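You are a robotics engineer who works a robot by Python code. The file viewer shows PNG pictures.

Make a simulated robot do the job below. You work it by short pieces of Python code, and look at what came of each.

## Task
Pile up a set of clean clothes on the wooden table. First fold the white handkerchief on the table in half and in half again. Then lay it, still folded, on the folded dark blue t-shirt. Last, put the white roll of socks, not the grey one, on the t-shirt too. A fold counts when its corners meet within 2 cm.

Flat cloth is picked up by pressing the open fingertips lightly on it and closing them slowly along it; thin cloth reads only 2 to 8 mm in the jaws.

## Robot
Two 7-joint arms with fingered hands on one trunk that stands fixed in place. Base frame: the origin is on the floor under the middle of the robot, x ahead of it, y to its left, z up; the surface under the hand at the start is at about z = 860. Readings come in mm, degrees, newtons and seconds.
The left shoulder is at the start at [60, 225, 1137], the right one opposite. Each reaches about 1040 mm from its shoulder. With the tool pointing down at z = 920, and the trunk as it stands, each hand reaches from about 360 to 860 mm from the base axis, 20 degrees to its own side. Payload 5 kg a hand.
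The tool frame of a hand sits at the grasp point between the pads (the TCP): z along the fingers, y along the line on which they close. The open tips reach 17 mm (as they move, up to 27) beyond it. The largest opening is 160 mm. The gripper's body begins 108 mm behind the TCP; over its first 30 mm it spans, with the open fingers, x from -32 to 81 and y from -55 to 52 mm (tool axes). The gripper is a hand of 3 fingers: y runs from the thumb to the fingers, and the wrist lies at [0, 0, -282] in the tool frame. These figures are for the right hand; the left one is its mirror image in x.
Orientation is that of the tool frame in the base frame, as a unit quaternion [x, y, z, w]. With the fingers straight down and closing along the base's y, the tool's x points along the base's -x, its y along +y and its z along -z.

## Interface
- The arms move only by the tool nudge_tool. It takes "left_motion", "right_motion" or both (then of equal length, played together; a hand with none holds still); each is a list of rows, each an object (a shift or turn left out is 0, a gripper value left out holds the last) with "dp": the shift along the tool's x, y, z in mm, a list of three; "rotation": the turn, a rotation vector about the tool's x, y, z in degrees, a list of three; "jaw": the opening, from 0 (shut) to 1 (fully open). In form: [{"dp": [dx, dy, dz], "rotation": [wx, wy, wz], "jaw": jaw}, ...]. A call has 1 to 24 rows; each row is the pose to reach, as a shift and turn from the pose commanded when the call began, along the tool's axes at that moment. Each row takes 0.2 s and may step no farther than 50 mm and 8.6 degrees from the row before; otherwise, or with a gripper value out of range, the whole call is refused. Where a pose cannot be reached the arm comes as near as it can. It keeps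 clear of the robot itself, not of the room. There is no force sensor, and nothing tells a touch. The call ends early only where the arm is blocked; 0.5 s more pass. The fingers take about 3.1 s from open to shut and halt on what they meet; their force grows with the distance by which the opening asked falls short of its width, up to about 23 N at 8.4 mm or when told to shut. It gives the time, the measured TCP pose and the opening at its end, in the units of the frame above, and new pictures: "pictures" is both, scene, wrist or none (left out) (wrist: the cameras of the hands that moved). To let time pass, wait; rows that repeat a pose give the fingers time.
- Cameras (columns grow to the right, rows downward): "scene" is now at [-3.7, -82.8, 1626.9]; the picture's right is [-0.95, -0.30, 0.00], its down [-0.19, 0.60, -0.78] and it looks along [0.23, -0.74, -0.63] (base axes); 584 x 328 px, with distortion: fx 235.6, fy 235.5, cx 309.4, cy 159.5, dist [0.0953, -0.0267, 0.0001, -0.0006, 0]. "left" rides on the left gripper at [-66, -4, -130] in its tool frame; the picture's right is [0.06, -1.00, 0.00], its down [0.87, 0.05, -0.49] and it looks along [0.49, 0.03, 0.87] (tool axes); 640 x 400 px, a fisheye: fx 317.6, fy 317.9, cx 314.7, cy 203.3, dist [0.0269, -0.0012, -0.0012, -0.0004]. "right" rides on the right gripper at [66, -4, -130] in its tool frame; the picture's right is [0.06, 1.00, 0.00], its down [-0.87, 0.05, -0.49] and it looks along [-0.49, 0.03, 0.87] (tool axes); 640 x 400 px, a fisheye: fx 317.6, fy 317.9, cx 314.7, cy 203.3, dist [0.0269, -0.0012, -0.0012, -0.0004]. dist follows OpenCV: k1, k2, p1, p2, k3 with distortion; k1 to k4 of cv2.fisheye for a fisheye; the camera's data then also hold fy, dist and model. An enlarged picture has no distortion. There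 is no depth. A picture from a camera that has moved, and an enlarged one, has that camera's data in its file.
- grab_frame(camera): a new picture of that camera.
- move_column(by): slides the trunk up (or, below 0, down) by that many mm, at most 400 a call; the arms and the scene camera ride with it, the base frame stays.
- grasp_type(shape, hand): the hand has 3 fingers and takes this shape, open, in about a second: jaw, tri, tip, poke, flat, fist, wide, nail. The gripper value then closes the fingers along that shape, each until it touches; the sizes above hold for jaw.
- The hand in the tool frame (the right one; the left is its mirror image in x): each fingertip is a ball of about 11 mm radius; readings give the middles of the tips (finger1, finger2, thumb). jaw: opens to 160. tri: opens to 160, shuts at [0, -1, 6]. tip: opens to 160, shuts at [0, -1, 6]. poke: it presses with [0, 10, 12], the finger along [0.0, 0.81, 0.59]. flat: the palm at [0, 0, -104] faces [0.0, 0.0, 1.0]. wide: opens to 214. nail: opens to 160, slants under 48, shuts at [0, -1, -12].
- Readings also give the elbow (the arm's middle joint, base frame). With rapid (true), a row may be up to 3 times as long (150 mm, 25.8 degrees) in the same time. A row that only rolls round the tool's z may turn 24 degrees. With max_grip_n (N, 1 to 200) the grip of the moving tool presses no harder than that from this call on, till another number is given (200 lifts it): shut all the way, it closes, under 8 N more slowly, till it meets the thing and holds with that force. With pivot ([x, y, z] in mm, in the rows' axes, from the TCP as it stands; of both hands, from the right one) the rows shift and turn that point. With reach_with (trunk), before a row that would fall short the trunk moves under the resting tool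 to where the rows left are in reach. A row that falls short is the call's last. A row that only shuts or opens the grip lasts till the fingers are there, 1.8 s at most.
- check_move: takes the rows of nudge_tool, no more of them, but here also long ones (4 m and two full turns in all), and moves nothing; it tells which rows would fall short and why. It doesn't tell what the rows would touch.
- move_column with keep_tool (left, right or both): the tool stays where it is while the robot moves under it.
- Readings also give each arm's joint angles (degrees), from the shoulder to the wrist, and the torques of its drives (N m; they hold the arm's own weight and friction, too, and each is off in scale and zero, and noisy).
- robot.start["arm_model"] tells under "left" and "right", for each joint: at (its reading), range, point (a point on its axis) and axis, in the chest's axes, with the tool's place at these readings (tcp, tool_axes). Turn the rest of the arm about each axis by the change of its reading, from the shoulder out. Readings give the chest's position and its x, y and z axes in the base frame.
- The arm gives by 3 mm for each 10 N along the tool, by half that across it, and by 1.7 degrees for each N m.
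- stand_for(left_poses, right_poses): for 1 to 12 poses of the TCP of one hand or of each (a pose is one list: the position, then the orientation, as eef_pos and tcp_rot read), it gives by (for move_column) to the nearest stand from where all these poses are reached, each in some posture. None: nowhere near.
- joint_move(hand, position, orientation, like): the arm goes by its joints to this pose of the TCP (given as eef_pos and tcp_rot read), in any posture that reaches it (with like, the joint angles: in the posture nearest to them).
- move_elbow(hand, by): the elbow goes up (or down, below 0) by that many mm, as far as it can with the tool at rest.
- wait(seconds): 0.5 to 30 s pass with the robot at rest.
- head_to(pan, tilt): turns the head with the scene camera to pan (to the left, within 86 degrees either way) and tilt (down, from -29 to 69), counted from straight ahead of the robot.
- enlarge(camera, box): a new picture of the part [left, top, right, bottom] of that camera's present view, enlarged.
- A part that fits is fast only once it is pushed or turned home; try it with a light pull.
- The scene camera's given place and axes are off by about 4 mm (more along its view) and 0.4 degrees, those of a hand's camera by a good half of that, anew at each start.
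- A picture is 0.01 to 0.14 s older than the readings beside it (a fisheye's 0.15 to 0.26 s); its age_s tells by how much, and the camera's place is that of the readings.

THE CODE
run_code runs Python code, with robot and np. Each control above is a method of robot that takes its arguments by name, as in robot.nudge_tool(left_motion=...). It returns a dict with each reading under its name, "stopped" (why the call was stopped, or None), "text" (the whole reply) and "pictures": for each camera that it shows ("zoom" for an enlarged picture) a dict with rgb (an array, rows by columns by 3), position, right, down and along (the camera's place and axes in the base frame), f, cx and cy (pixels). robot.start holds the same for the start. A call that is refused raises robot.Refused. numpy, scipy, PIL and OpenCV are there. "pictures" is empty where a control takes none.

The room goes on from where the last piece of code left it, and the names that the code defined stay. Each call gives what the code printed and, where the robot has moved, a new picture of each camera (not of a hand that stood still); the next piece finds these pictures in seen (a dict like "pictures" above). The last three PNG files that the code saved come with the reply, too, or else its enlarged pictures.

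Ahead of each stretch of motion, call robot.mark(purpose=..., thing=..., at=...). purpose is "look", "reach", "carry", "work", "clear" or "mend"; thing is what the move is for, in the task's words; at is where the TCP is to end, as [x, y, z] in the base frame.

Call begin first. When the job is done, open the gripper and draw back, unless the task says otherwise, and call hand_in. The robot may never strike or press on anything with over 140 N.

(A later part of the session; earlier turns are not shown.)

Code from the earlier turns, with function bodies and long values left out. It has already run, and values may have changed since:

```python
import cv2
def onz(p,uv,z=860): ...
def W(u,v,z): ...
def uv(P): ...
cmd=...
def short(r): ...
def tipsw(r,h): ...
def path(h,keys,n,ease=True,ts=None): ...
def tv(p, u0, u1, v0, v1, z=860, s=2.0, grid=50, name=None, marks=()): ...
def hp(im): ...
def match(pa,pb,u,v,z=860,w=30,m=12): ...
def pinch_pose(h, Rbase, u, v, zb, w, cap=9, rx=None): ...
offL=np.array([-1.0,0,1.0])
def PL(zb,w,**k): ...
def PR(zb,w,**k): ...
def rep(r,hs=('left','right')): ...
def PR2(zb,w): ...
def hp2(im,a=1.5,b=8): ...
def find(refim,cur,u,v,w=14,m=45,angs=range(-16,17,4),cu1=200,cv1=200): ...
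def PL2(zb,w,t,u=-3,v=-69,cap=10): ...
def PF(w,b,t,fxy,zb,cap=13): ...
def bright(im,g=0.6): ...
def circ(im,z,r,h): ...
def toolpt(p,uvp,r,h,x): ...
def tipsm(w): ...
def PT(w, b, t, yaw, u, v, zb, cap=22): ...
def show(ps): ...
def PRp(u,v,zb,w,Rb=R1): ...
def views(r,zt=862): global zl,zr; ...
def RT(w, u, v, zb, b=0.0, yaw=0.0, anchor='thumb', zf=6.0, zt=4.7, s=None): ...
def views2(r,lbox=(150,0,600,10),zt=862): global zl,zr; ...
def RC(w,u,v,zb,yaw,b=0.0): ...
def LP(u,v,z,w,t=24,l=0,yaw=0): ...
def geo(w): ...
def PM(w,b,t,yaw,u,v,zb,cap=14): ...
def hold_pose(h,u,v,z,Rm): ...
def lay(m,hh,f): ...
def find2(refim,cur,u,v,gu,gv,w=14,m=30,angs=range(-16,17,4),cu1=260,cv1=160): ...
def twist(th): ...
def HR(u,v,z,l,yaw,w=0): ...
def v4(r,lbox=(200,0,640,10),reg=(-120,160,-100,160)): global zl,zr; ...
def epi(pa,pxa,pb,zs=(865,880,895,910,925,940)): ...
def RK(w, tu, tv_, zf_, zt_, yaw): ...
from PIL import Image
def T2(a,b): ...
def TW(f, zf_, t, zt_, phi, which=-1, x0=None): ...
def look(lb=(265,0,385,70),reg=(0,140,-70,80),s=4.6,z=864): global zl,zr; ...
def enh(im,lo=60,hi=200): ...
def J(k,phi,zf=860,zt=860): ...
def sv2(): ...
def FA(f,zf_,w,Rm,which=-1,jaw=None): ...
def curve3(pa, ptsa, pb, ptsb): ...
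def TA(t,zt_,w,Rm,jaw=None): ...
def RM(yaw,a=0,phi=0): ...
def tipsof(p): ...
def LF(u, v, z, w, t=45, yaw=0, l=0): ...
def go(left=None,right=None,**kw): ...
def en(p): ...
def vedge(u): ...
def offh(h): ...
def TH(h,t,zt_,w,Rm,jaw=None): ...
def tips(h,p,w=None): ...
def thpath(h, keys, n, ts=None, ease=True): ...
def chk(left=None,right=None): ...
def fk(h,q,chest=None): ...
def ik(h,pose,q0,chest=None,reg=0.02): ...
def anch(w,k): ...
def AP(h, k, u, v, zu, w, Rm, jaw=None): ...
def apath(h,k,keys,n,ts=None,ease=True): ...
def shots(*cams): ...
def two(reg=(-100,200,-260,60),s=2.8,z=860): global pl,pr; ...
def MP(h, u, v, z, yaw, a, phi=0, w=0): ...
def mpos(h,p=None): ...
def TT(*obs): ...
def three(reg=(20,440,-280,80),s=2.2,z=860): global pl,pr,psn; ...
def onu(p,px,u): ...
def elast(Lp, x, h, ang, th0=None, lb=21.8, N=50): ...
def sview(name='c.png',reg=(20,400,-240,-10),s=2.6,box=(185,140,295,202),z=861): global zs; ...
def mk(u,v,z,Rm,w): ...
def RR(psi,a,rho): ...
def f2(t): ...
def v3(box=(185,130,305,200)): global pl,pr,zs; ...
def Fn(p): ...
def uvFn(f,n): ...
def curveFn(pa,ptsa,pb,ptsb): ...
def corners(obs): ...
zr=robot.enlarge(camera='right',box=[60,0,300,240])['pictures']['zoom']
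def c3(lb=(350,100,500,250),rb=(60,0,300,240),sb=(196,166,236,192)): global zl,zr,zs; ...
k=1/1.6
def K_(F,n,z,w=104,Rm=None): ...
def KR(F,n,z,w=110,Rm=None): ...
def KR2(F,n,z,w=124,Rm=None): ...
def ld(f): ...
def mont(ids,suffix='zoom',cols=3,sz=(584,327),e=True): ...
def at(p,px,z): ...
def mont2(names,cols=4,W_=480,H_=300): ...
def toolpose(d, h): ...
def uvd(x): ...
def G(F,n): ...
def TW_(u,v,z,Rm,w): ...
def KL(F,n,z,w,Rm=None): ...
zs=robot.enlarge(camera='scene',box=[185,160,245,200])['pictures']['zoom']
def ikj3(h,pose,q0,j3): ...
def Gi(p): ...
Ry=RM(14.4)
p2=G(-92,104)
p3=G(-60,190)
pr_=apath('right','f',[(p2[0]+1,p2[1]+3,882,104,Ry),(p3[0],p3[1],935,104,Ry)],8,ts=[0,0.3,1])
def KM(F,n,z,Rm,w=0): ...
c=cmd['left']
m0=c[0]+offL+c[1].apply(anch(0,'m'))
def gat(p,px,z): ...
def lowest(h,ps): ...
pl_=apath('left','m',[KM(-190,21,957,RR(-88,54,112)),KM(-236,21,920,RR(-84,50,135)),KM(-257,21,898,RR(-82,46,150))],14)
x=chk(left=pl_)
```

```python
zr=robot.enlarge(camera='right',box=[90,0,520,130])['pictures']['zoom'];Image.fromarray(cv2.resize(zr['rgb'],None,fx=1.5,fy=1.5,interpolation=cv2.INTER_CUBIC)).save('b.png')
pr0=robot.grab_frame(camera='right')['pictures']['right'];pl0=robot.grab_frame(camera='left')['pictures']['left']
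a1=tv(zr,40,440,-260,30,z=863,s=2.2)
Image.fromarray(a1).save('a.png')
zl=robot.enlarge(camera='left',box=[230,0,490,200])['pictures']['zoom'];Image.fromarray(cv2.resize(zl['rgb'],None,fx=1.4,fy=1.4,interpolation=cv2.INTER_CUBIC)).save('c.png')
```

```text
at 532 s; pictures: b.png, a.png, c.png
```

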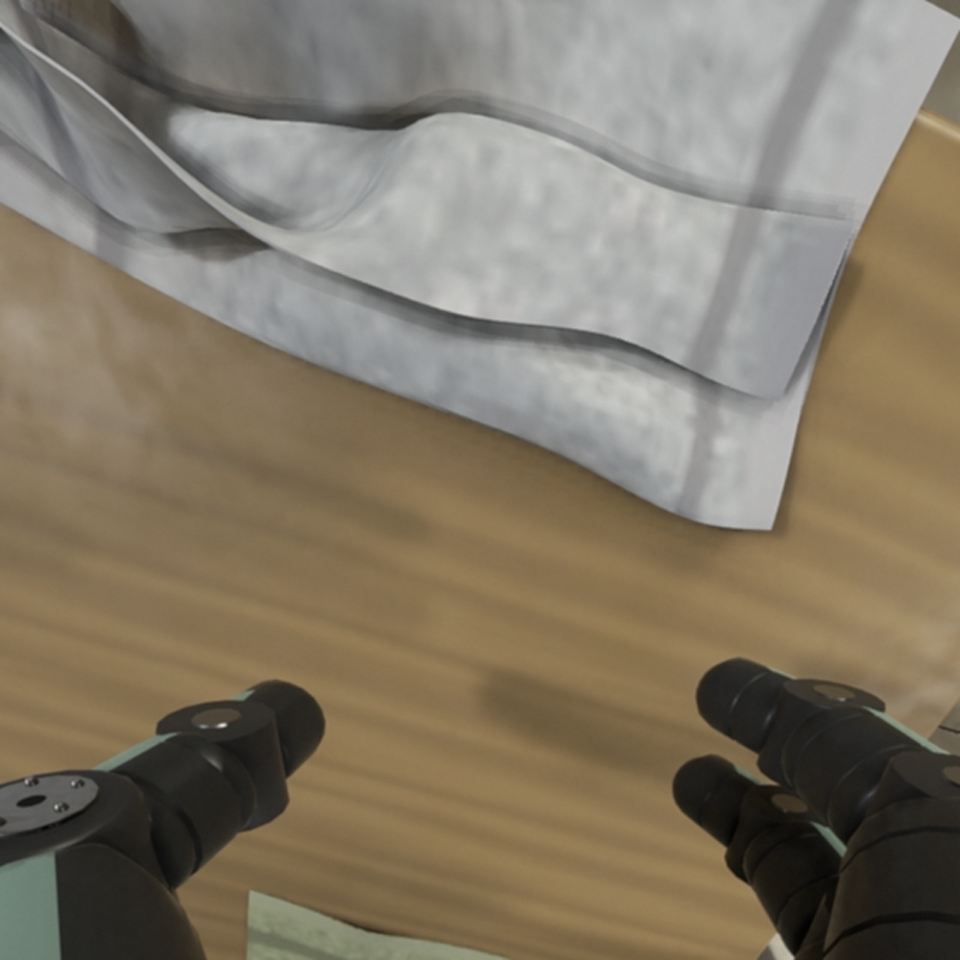

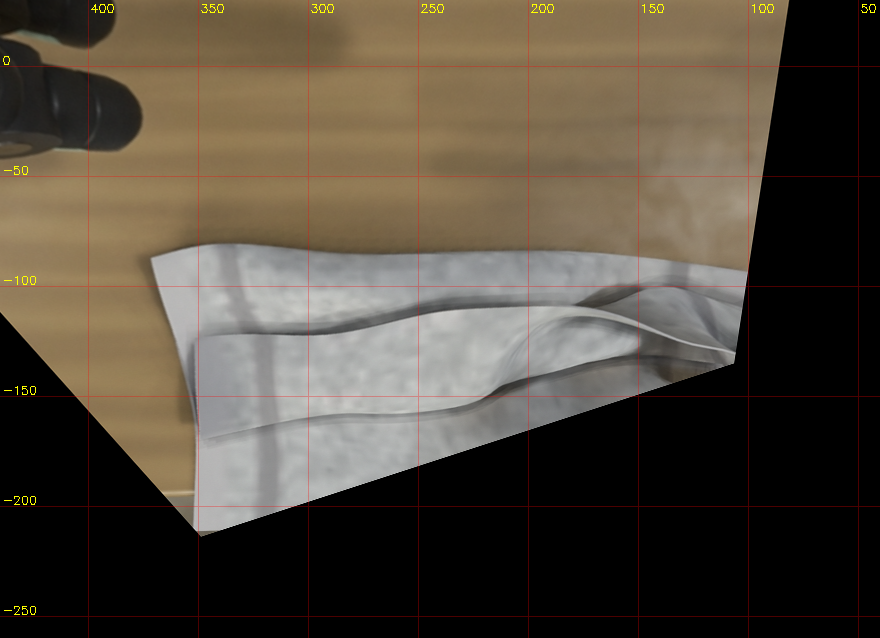

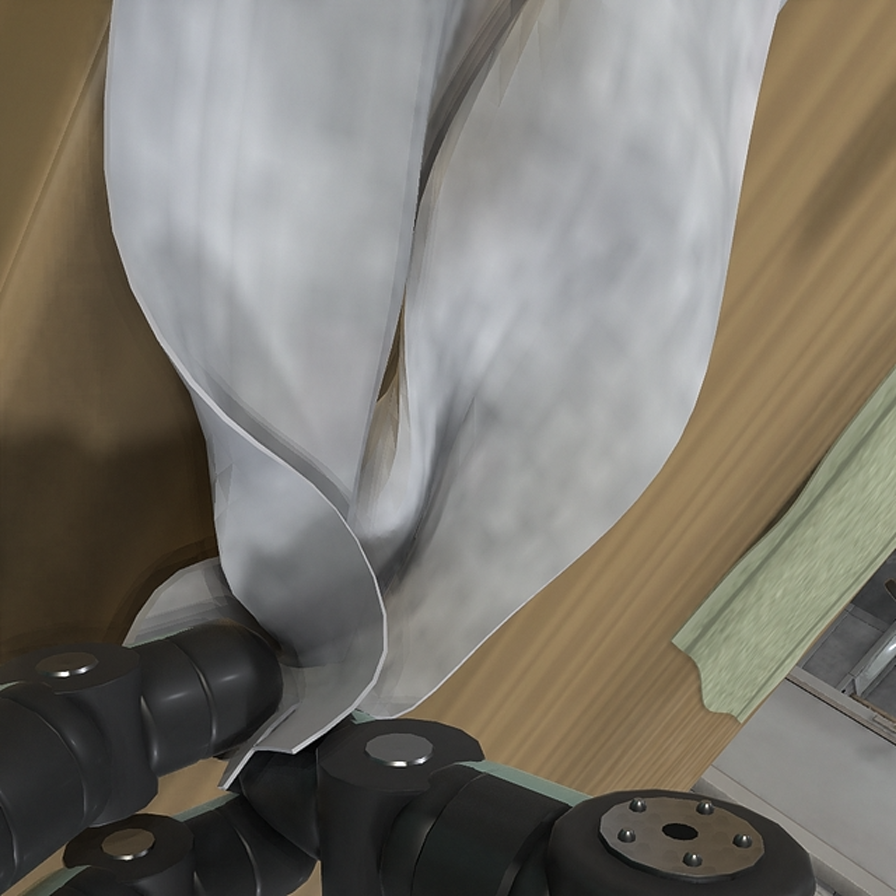

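```python
def KU(u,v,z,Rm,w=0): return (u,v,z-11,w,Rm)
pl_=apath('left','m',[KU(106,-200,890,RR(-96,46,155))],10)
print(lowest('left',pl_[-1]),lowest('left',pl_[4]))
x=chk(left=pl_)
if 'every row is in reach' in x['text']:
    r=go(left=pl_);rep(r,['left']);print(r['left_joint angles'],r['left_grip_width'])
    zr=robot.enlarge(camera='right',box=[110,0,530,60])['pictures']['zoom'];Image.fromarray(cv2.resize(zr['rgb'],None,fx=1.5,fy=1.5,interpolation=cv2.INTER_CUBIC)).save('b.png')
    zr2=robot.enlarge(camera='right',box=[0,0,640,250])['pictures']['zoom']
    Image.fromarray(tv(zr2,40,440,-260,30,z=863,s=2.2)).save('a.png')
    zl=robot.enlarge(camera='left',box=[230,0,520,240])['pictures']['zoom'];Image.fromarray(cv2.resize(zl['rgb'],None,fx=1.4,fy=1.4,interpolation=cv2.INTER_CUBIC)).save('c.png')
```

```text
left max step 7.9 2.2
([-28, np.float64(21.0), 8], array([ 124., -216.]), np.float64(864.2)) ([-28, np.float64(21.0), 8], array([ 127., -187.]), np.float64(867.7))
every row is in reach
left fingertips at the last pose, as now bent (base frame): [[446.0, -366.0, 880.0], [433.0, -390.0, 893.0], [447.0, -380.0, 895.0]]
left err [ 1.3 -0.2  0.5] [-0.1 -0.2 -0.1] width 0.0
left tipbottom [868.  881.2 881.8] uv [[119.9, -203.1], [92.7, -194.6], [110.1, -192.7]] tool [[-15.7, 5.8, 5.7], [15.3, 1.0, 4.8], [-0.3, -6.8, 4.4]] tq [-3.49, -24.87, 2.94, -9.73, -0.7, 0.67, -0.17]
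[-50.2, 65.0, 8.0, 107.2, -152.4, 32.7, -26.7] 0.0
at 535 s; pictures: scene, left, b.png, a.png, c.png
```

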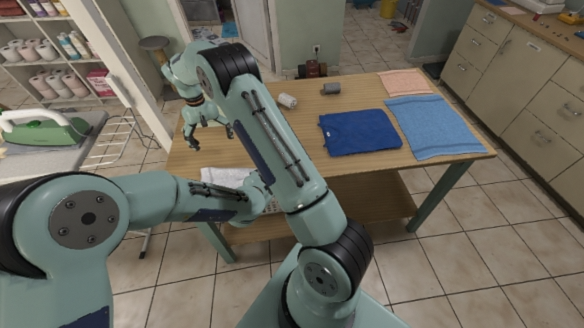

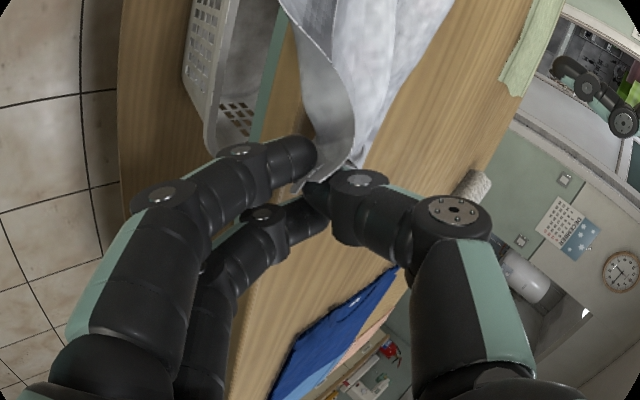

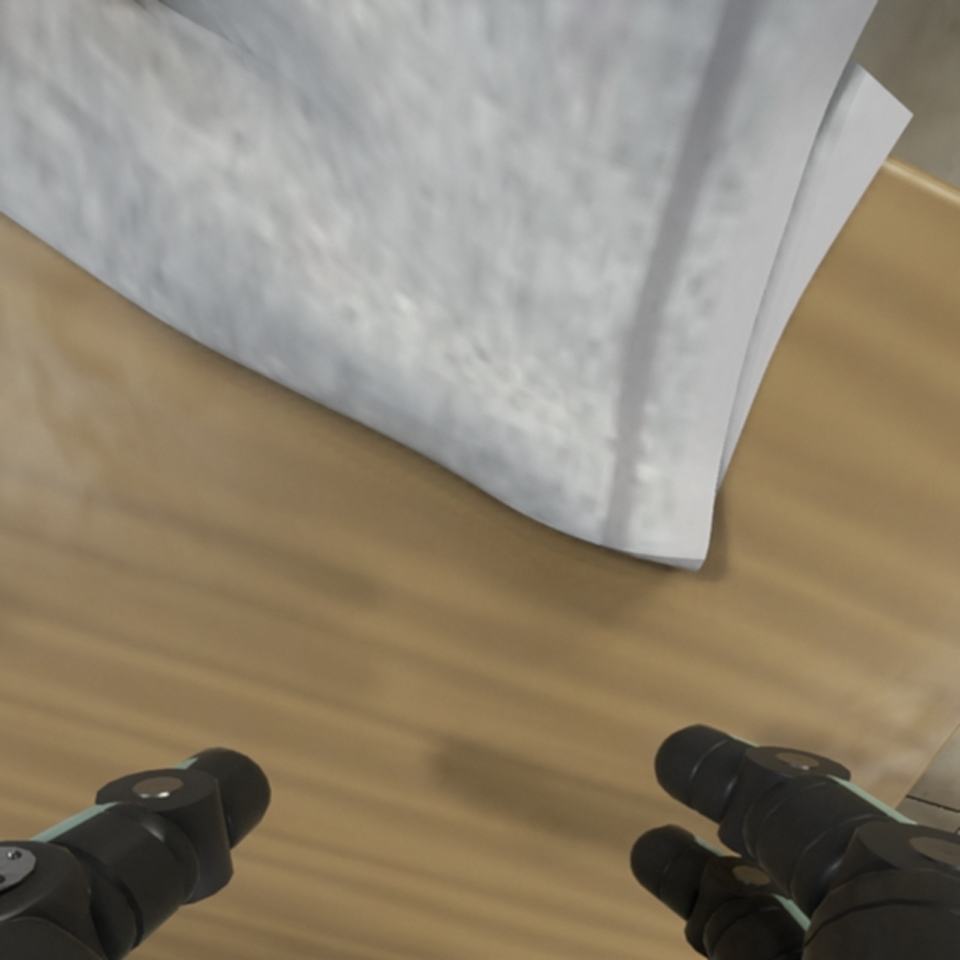

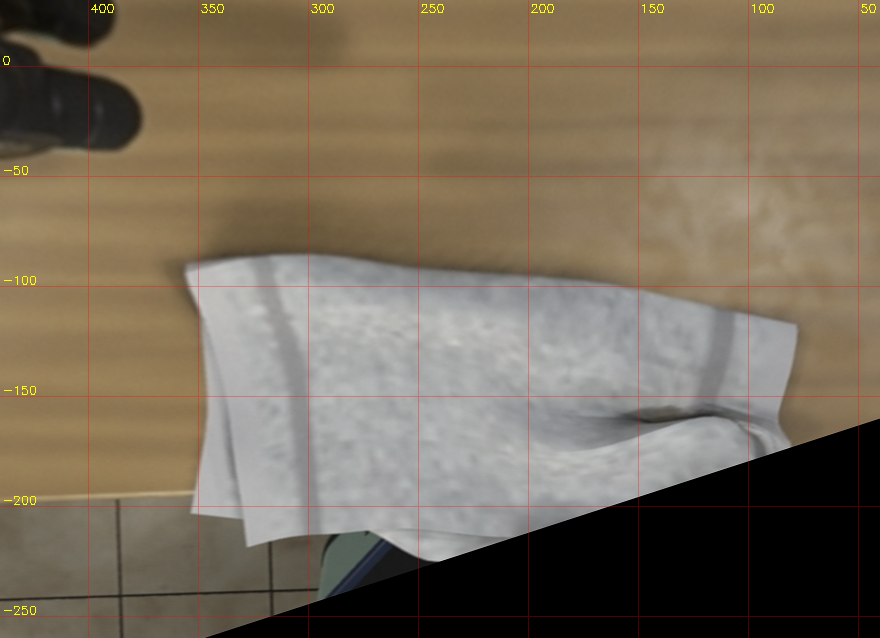

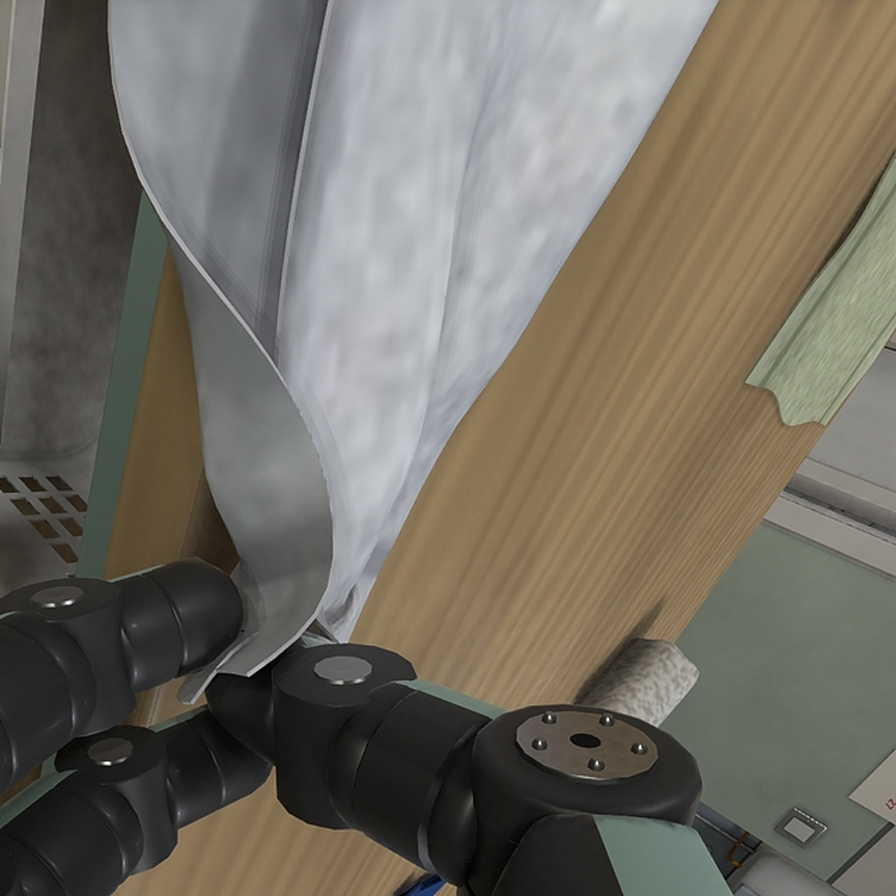

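```python
robot.mark(purpose='mend',thing='white handkerchief',at=list(map(float,AP('right','f',303,-64,860,104,RM(-10))[0])))
pr_=apath('right','f',[(312,-95,905,104,RM(0)),(300,-113,885,104,RM(-4.6)),(300,-113,860.0,104,RM(-4.6))],12,ts=[0,0.45,0.7,1])
print(tips('right',pr_[-1]))
x=chk(right=pr_)
if 'every row is in reach' in x['text']:
    r=go(right=pr_);rep(r)
    zr2=robot.enlarge(camera='right',box=[0,0,640,300])['pictures']['zoom']
    Image.fromarray(tv(zr2,40,440,-280,10,z=863,s=2.2)).save('a.png')
```

```text
right max step 20.5 3.2
[[ 301.2 -128.   860. ]
 [ 298.8  -98.   860. ]
 [ 174.4 -123.4  861.2]]
every row is in reach
right fingertips at the last pose, as now bent (base frame): [[630.0, -297.0, 871.0], [648.0, -321.0, 871.0], [540.0, -388.0, 872.0]]
right err [ 1.6 -0.2  1.8] [-0.1 -0.5  0.2] width 103.8
left tipbottom [868.4 881.6 882.2] uv [[119.7, -203.3], [92.5, -194.8], [109.8, -192.9]] tool [[-15.7, 5.8, 5.7], [15.3, 1.0, 4.8], [-0.3, -6.8, 4.4]] tq [-4.21, -24.69, 2.74, -9.27, -0.73, 0.67, -0.2]
right tipbottom [861.4 862.6 862.5] uv [[302.3, -127.4], [298.8, -96.9], [174.2, -122.5]] tool [[15.2, 63.4, 6.2], [-15.5, 62.3, 5.2], [0.5, -63.9, 4.6]] tq [-8.46, -13.92, 2.58, -5.81, -0.31, 0.1, 0.15]
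at 538 s; pictures: scene, right, a.png
```

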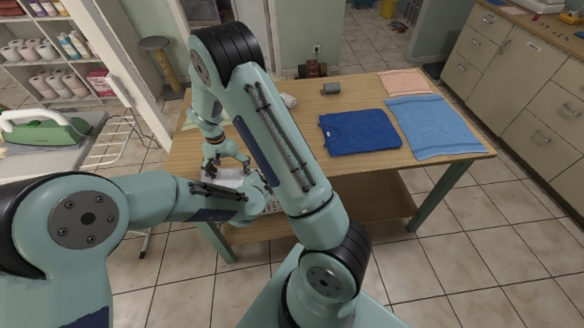

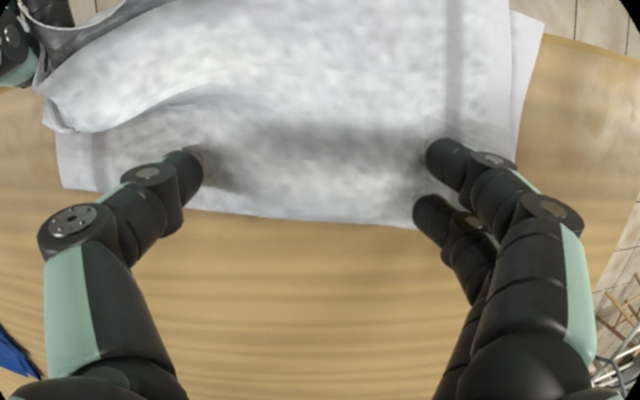

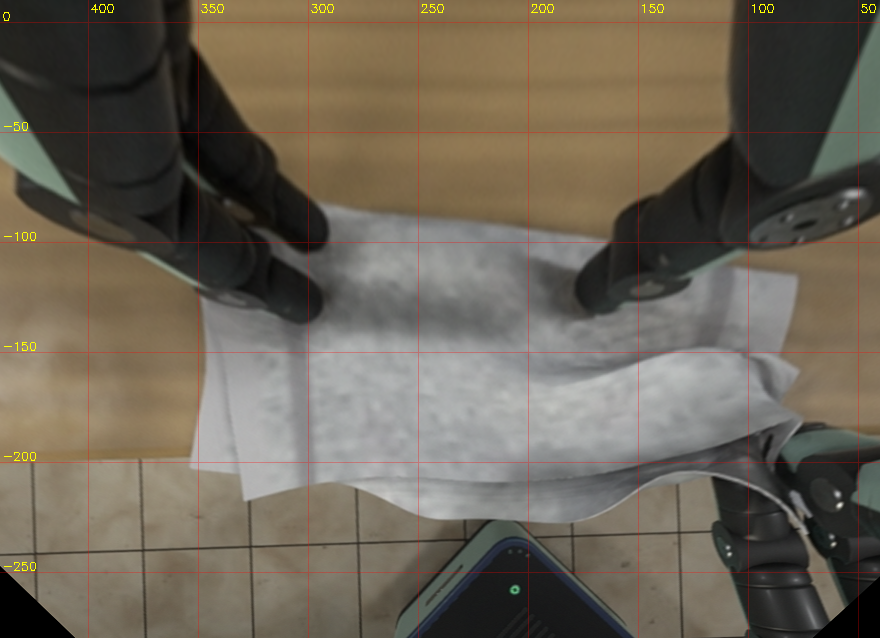

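```python
pr_=apath('right','f',[(304,-64,859.8,104,RM(-10))],12)
pl_=apath('left','m',[KU(120,-215,880,RR(-98,46,165))],12)
print(lowest('left',pl_[-1]),lowest('left',pl_[4]))
x=chk(left=pl_,right=pr_)
if 'every row is in reach' in x['text']:
    r=go(left=pl_,right=pr_);rep(r)
    zr2=robot.enlarge(camera='right',box=[0,0,640,300])['pictures']['zoom']
    Image.fromarray(tv(zr2,40,440,-280,10,z=863,s=2.2)).save('a.png')
    zl=robot.enlarge(camera='left',box=[230,0,520,240])['pictures']['zoom'];Image.fromarray(cv2.resize(zl['rgb'],None,fx=1.4,fy=1.4,interpolation=cv2.INTER_CUBIC)).save('c.png')
```

```text
right max step 4.5 0.6
left max step 2.4 1.2
([-28, np.float64(21.0), 8], array([ 144., -227.]), np.float64(856.6)) ([-28, np.float64(21.0), 8], array([ 132., -220.]), np.float64(861.1))
every row is in reach
left fingertips at the last pose, as now bent (base frame): [[448.0, -346.0, 871.0], [430.0, -369.0, 881.0], [445.0, -361.0, 884.0]]
right fingertips at the last pose, as now bent (base frame): [[668.0, -329.0, 871.0], [683.0, -354.0, 871.0], [570.0, -411.0, 872.0]]
left err [0.4 0.7 1.2] [-0.2 -0.2  0.2] width 0.0
right err [-0.2 -0.   3.8] [-0.2 -0.4  0.6] width 103.3
left tipbottom [860.3 870.  872.9] uv [[135.7, -217.3], [106.1, -213.2], [122.8, -208.7]] tool [[-15.7, 5.8, 5.7], [15.3, 1.0, 4.8], [-0.3, -6.8, 4.4]] tq [-2.91, -24.14, 3.21, -9.12, -0.66, 0.52, -0.2]
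right tipbottom [863.1 864.3 864.4] uv [[306.5, -80.0], [300.4, -49.9], [178.5, -86.3]] tool [[15.2, 63.4, 6.2], [-15.5, 62.3, 5.2], [0.5, -63.9, 4.6]] tq [-10.5, -15.22, 1.65, -6.06, -0.43, -0.06, 0.26]
at 541 s; pictures: scene, right, left, a.png, c.png
```

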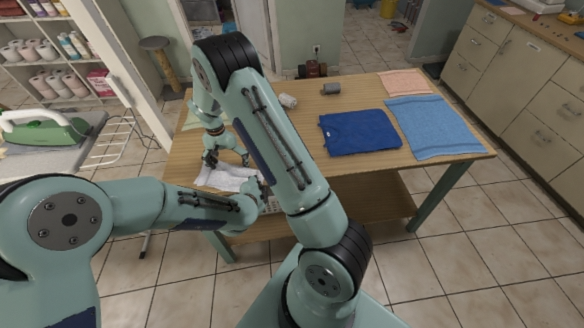

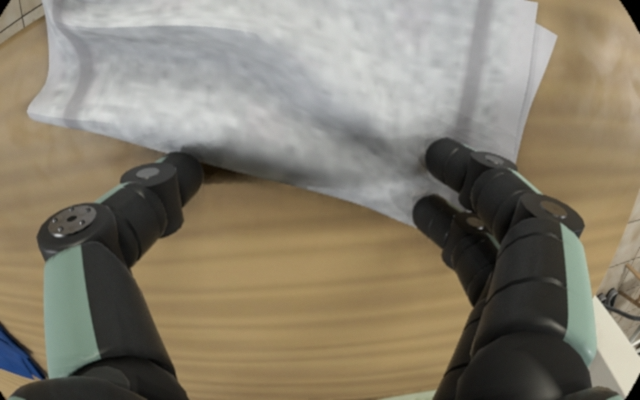

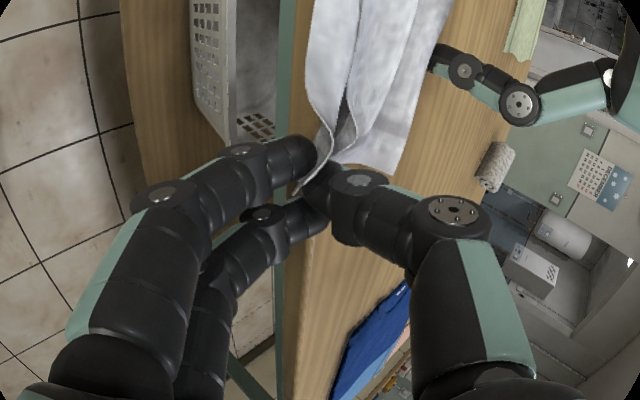

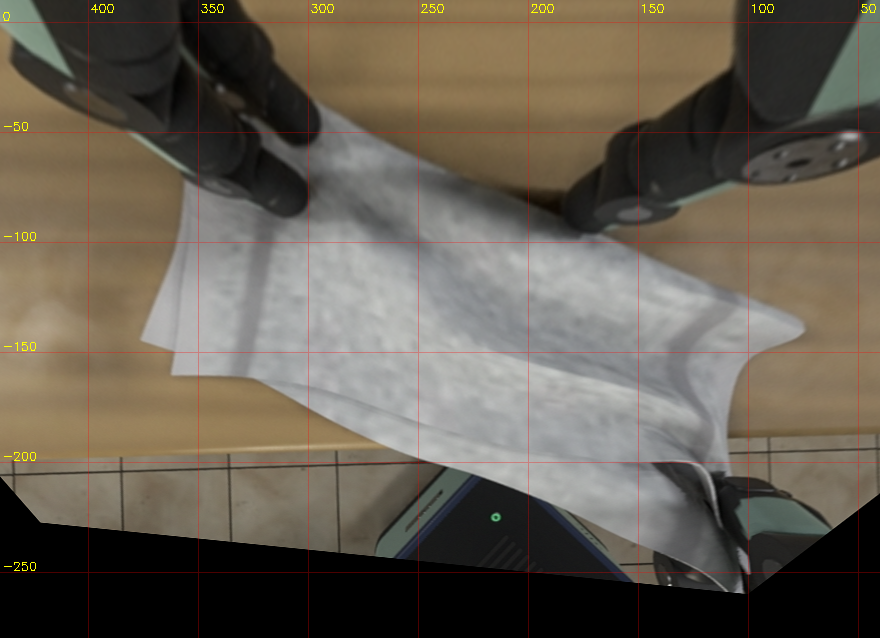

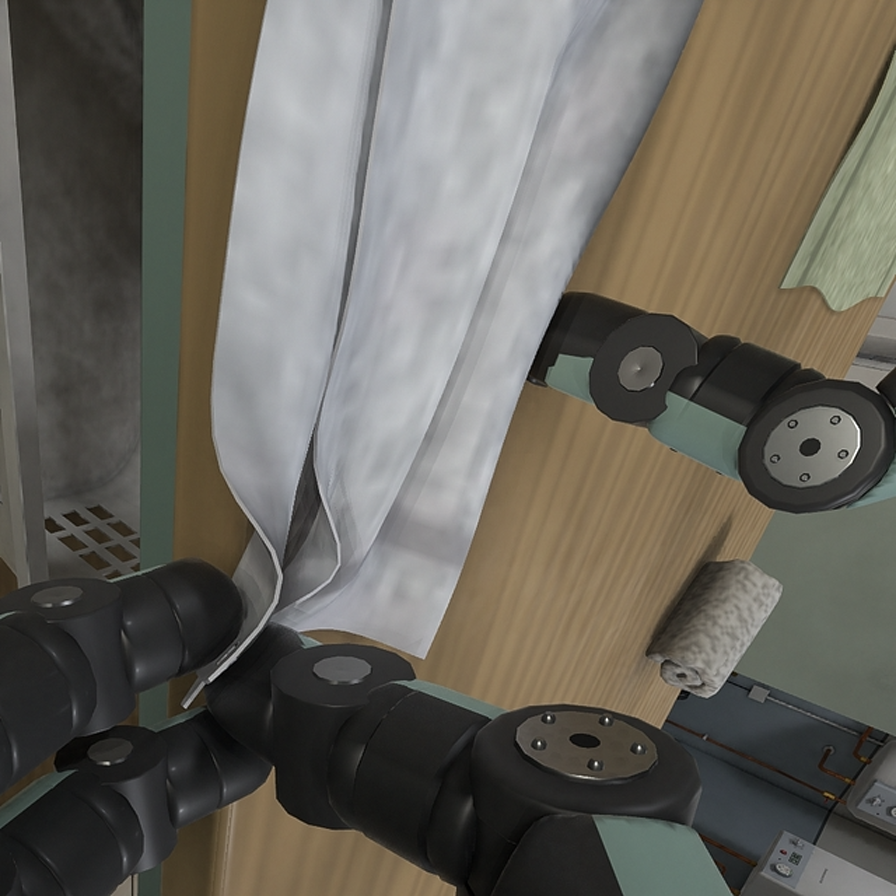

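```python
robot.mark(purpose='mend',thing='white handkerchief',at=list(map(float,AP('left','t',350,-175,885,104,RR(-116,22,180))[0])))
pl_=apath('left','t',[(124,-212,884,50,RR(-98,46,168)),(128,-225,900,90,RR(-98,42,175))],10,ts=[0,0.55,1],ease=False)
for q_ in pl_[1::2]: print(tips('left',q_).tolist())
x=chk(left=pl_)
if 'every row is in reach' in x['text']:
    r=go(left=pl_);rep(r,['left']);print(r['left_joint angles'])
    zr2=robot.enlarge(camera='right',box=[0,0,640,300])['pictures']['zoom']
    Image.fromarray(tv(zr2,40,440,-290,0,z=863,s=2.2)).save('a.png')
    zl=robot.enlarge(camera='left',box=[160,0,520,300])['pictures']['zoom'];Image.fromarray(cv2.resize(zl['rgb'],None,fx=1.4,fy=1.4,interpolation=cv2.INTER_CUBIC)).save('c.png')
```

```text
left max step 8.3 1.8
[[103.1, -228.9, 858.5], [132.7, -229.8, 853.3], [122.0, -209.9, 877.8]]
[[101.4, -249.1, 843.2], [131.0, -249.6, 838.4], [123.1, -210.9, 881.0]]
[[102.2, -265.8, 832.9], [131.9, -265.7, 828.7], [124.3, -212.6, 885.1]]
[[107.5, -285.9, 827.5], [137.3, -284.7, 824.6], [126.0, -217.5, 891.6]]
[[115.1, -308.8, 825.3], [145.0, -306.5, 823.6], [128.0, -225.0, 900.0]]
every row is in reach
left fingertips at the last pose, as now bent (base frame): [[421.0, -301.0, 868.0], [400.0, -322.0, 874.0], [415.0, -317.0, 879.0]]
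left err [0.7 0.2 1.3] [-0.1 -0.1  0.3] width 51.7
left tipbottom [835.6 838.2 888.7] uv [[146.3, -290.6], [116.1, -293.8], [129.7, -236.6]] tool [[-15.5, 37.0, 7.0], [15.0, 37.3, 5.6], [0.4, -38.9, 5.0]] tq [-3.78, -22.85, 2.53, -8.61, -0.48, 0.59, -0.25]
[-47.1, 60.8, 8.4, 118.6, -158.6, 35.0, -43.8]
at 544 s; pictures: scene, left, a.png, c.png
```

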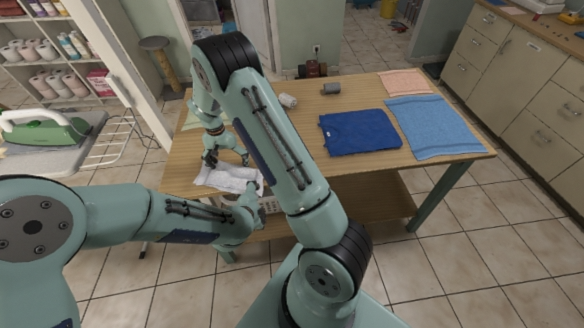

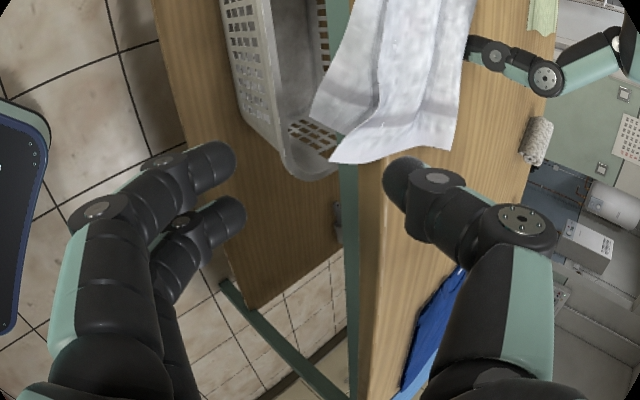

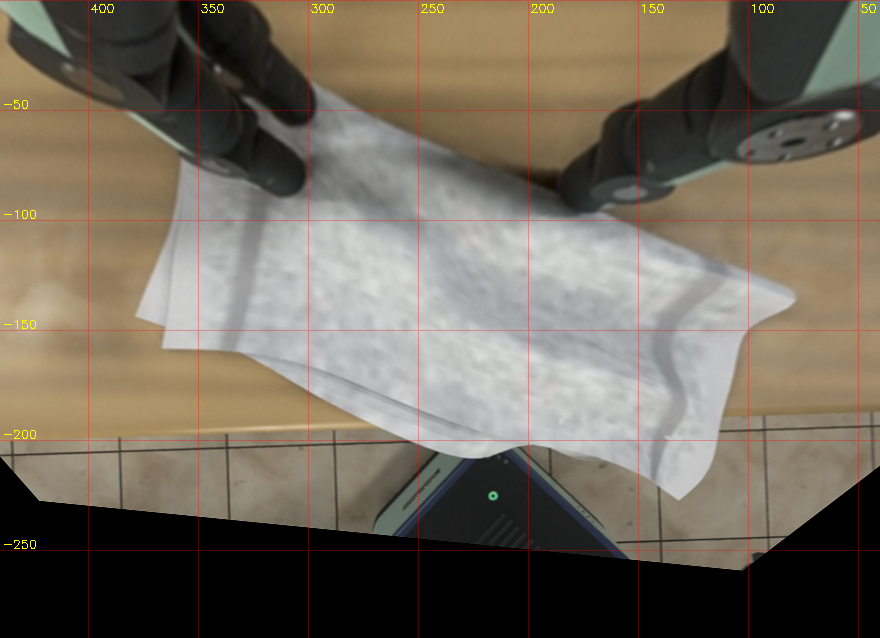

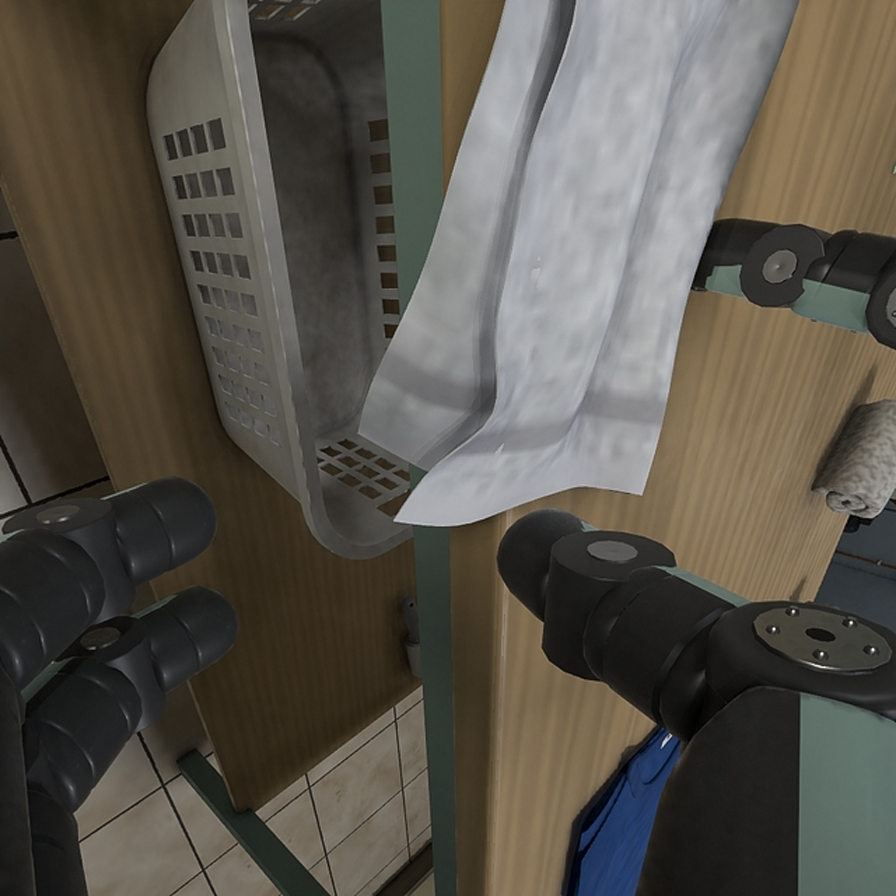

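```python
Rv3=RR(-112,22,180)
pl_=apath('left','t',[(200,-232,905,104,RR(-108,30,178)),(310,-195,900,104,Rv3),(372,-150,890,104,Rv3)],18,ts=[0,0.35,0.75,1])
x=chk(left=pl_)
if 'every row is in reach' in x['text']:
    r=go(left=pl_);rep(r,['left']);print(r['left_joint angles'])
    c3(lb=(330,120,480,270),rb=(470,0,600,110),sb=(185,160,290,215))
```

```text
left max step 22.4 3.1
every row is in reach
left fingertips at the last pose, as now bent (base frame): [[644.0, -127.0, 856.0], [616.0, -138.0, 857.0], [666.0, -224.0, 898.0]]
left err [0.7 2.  2. ] [-0.  -0.2  0.2] width 102.9
left tipbottom [841.2 842.8 891.5] uv [[431.7, -251.2], [403.7, -261.9], [374.5, -149.0]] tool [[-14.9, 62.2, 7.8], [15.0, 61.1, 6.4], [0.1, -64.4, 4.9]] tq [-6.35, -27.3, -1.67, -12.08, 0.19, 0.16, -0.18]
[-41.3, 64.8, -22.9, 81.1, -138.0, -38.0, -54.8]
at 548 s; pictures: scene, left, a.png, b.png, c.png
```

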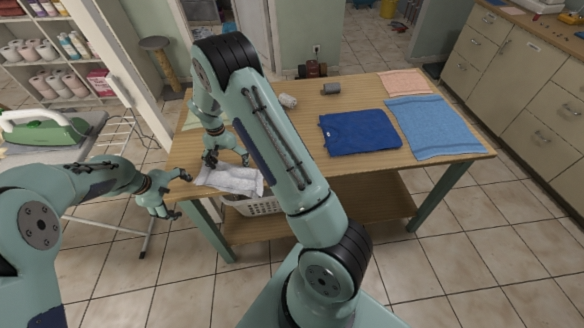

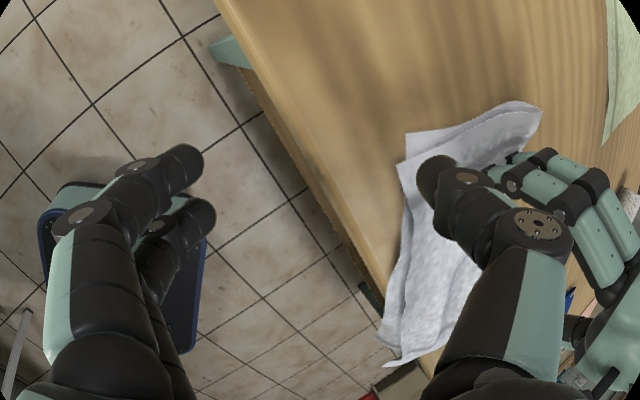

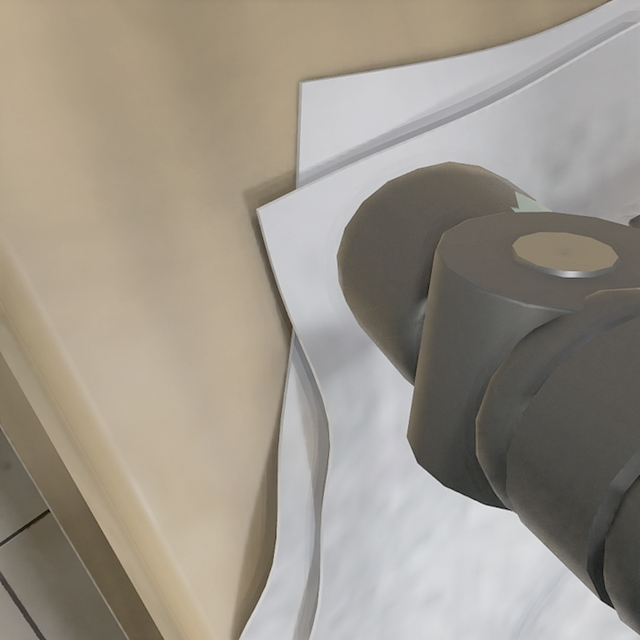

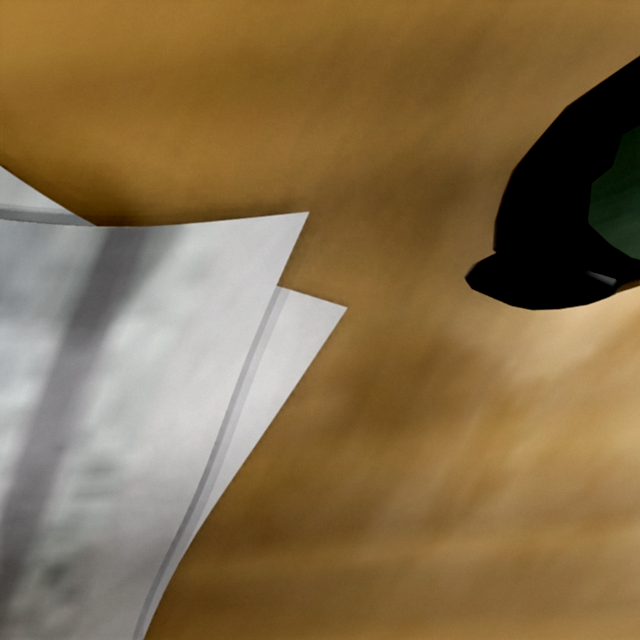

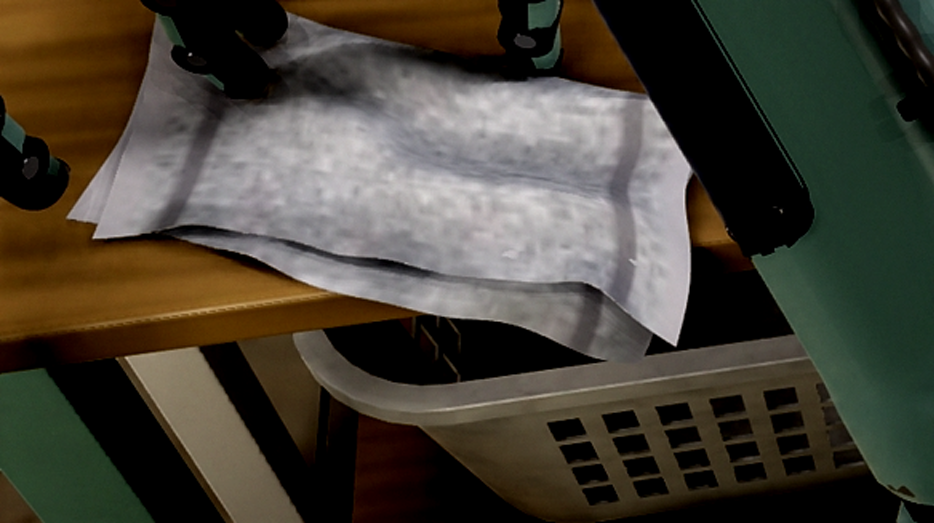

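```python
P=corners({'B':[(zl,(257,207)),(zr,(309,212)),(zs,(93*k,238*k))],'C':[(zl,(300,82)),(zr,(347,307)),(zs,(67*k,219*k))]})
for nm,px,z in (('Bedge',(293,330),864),('Cedge',(296,188),861),('Cedge2',(275,500),861)): print(nm,np.ravel(uv(onz(zl,np.array([px],float),z)[0])))
for px in [(200,222),(110,226)]: print('Bedge r',np.ravel(uv(onz(zr,np.array([px],float),864)[0])))
```

```text
B ([366.9, -155.0], 861.9, [2.3, 2.8, 2.5]) [-1.0, -141.7]
C ([380.7, -141.3], 859.6, [2.0, 2.3, 2.4]) [16.7, -133.7]
{'BC': (19.4, 19.6)}
Bedge [ 345.9 -155.6]
Cedge [ 367.4 -146.5]
Cedge2 [ 311.5 -167.5]
Bedge r [ 348.2 -158.2]
Bedge r [ 333.2 -159.2]
at 548 s; pictures: none, as the robot has not moved
```

```python
print(np.ravel(uv(onz(zl,np.array([(257,207)],float),862.5)[0])))
robot.mark(purpose='work',thing='white handkerchief',at=list(map(float,AP('left','t',385,-151,858.3,104,Rv3)[0])))
pl_=apath('left','t',[(361.5,-154.5,872,104,Rv3),(361.5,-154.5,858,104,Rv3)],7)
r=go(left=pl_);rep(r,['left'])
pl_=apath('left','t',[(366,-158.5,858,104,Rv3),(374,-157,858,104,Rv3)],7)
r=go(left=pl_);rep(r,['left'])
c3(lb=(330,100,500,270),rb=(470,0,600,110),sb=(185,160,290,215))
```

```text
[ 369.5 -154.3]
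left max step 6.1 0.0
left err [0.7 0.8 3.1] [-0.3 -0.6  0.2] width 103.2
left tipbottom [810.  811.5 861.4] uv [[420.4, -254.5], [392.5, -265.2], [362.6, -151.9]] tool [[-14.9, 62.2, 7.8], [15.0, 61.1, 6.4], [0.2, -65.4, 4.9]] tq [-5.67, -25.22, -1.19, -9.74, 0.06, 0.11, -0.17]
left max step 2.3 0.0
left err [0.4 1.1 3.3] [-0.3 -0.5  0. ] width 103.2
left tipbottom [810.2 811.7 861.8] uv [[433.0, -257.4], [405.1, -268.1], [376.0, -156.4]] tool [[-14.9, 62.2, 7.8], [15.0, 61.1, 6.4], [-0.2, -63.8, 4.0]] tq [-4.75, -24.94, -2.36, -9.74, -0.26, 0.29, -0.11]
at 552 s; pictures: scene, left, a.png, b.png, c.png
```

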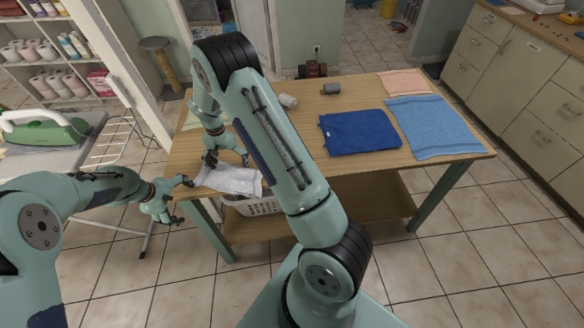

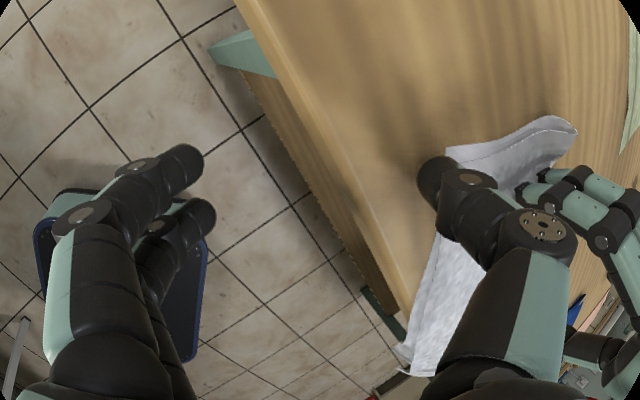

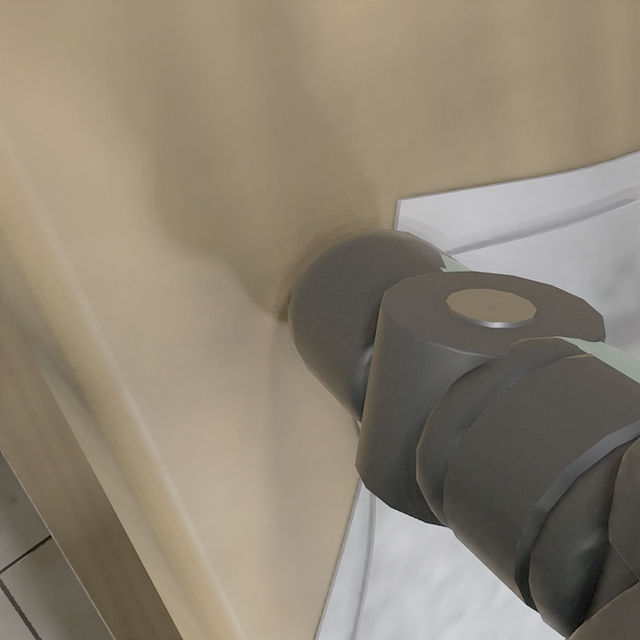

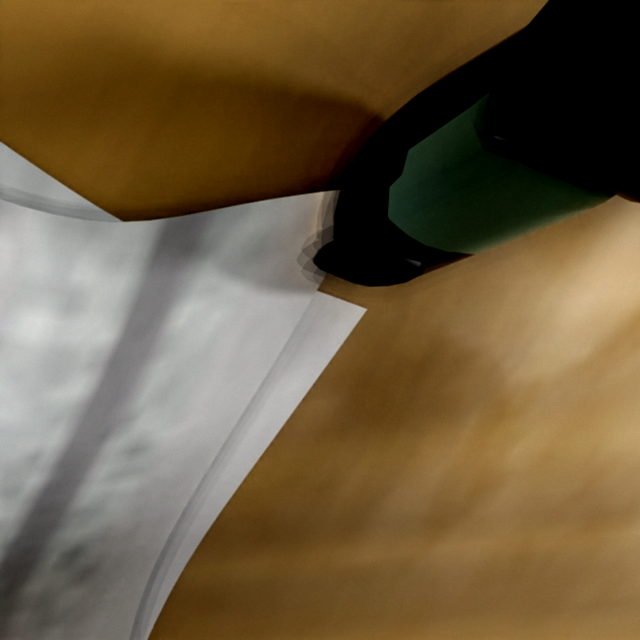

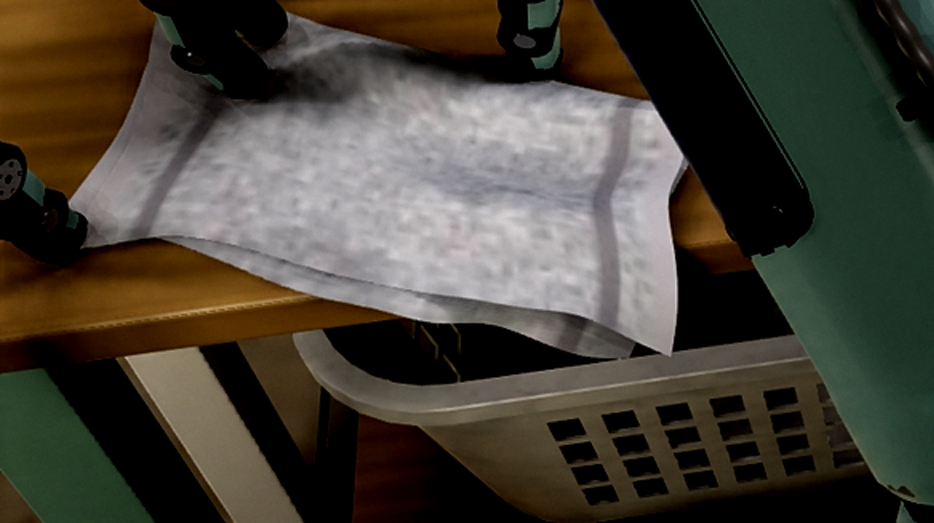

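```python
pl_=apath('left','t',[(393,-150,858,104,Rv3)],8)
r=go(left=pl_);rep(r,['left'])
c3(lb=(330,100,500,270),rb=(470,0,600,110),sb=(185,160,290,215))
```

```text
left max step 3.1 0.0
left err [-0.1  0.8  2.2] [-0.2 -0.3 -0. ] width 103.3
left tipbottom [809.2 810.8 859.7] uv [[451.3, -250.6], [423.4, -261.4], [394.6, -150.2]] tool [[-14.9, 62.2, 7.8], [15.0, 61.1, 6.4], [-0.1, -62.8, 4.5]] tq [-6.88, -25.92, -1.51, -11.12, -0.08, 0.14, -0.08]
at 554 s; pictures: scene, left, a.png, b.png, c.png
```

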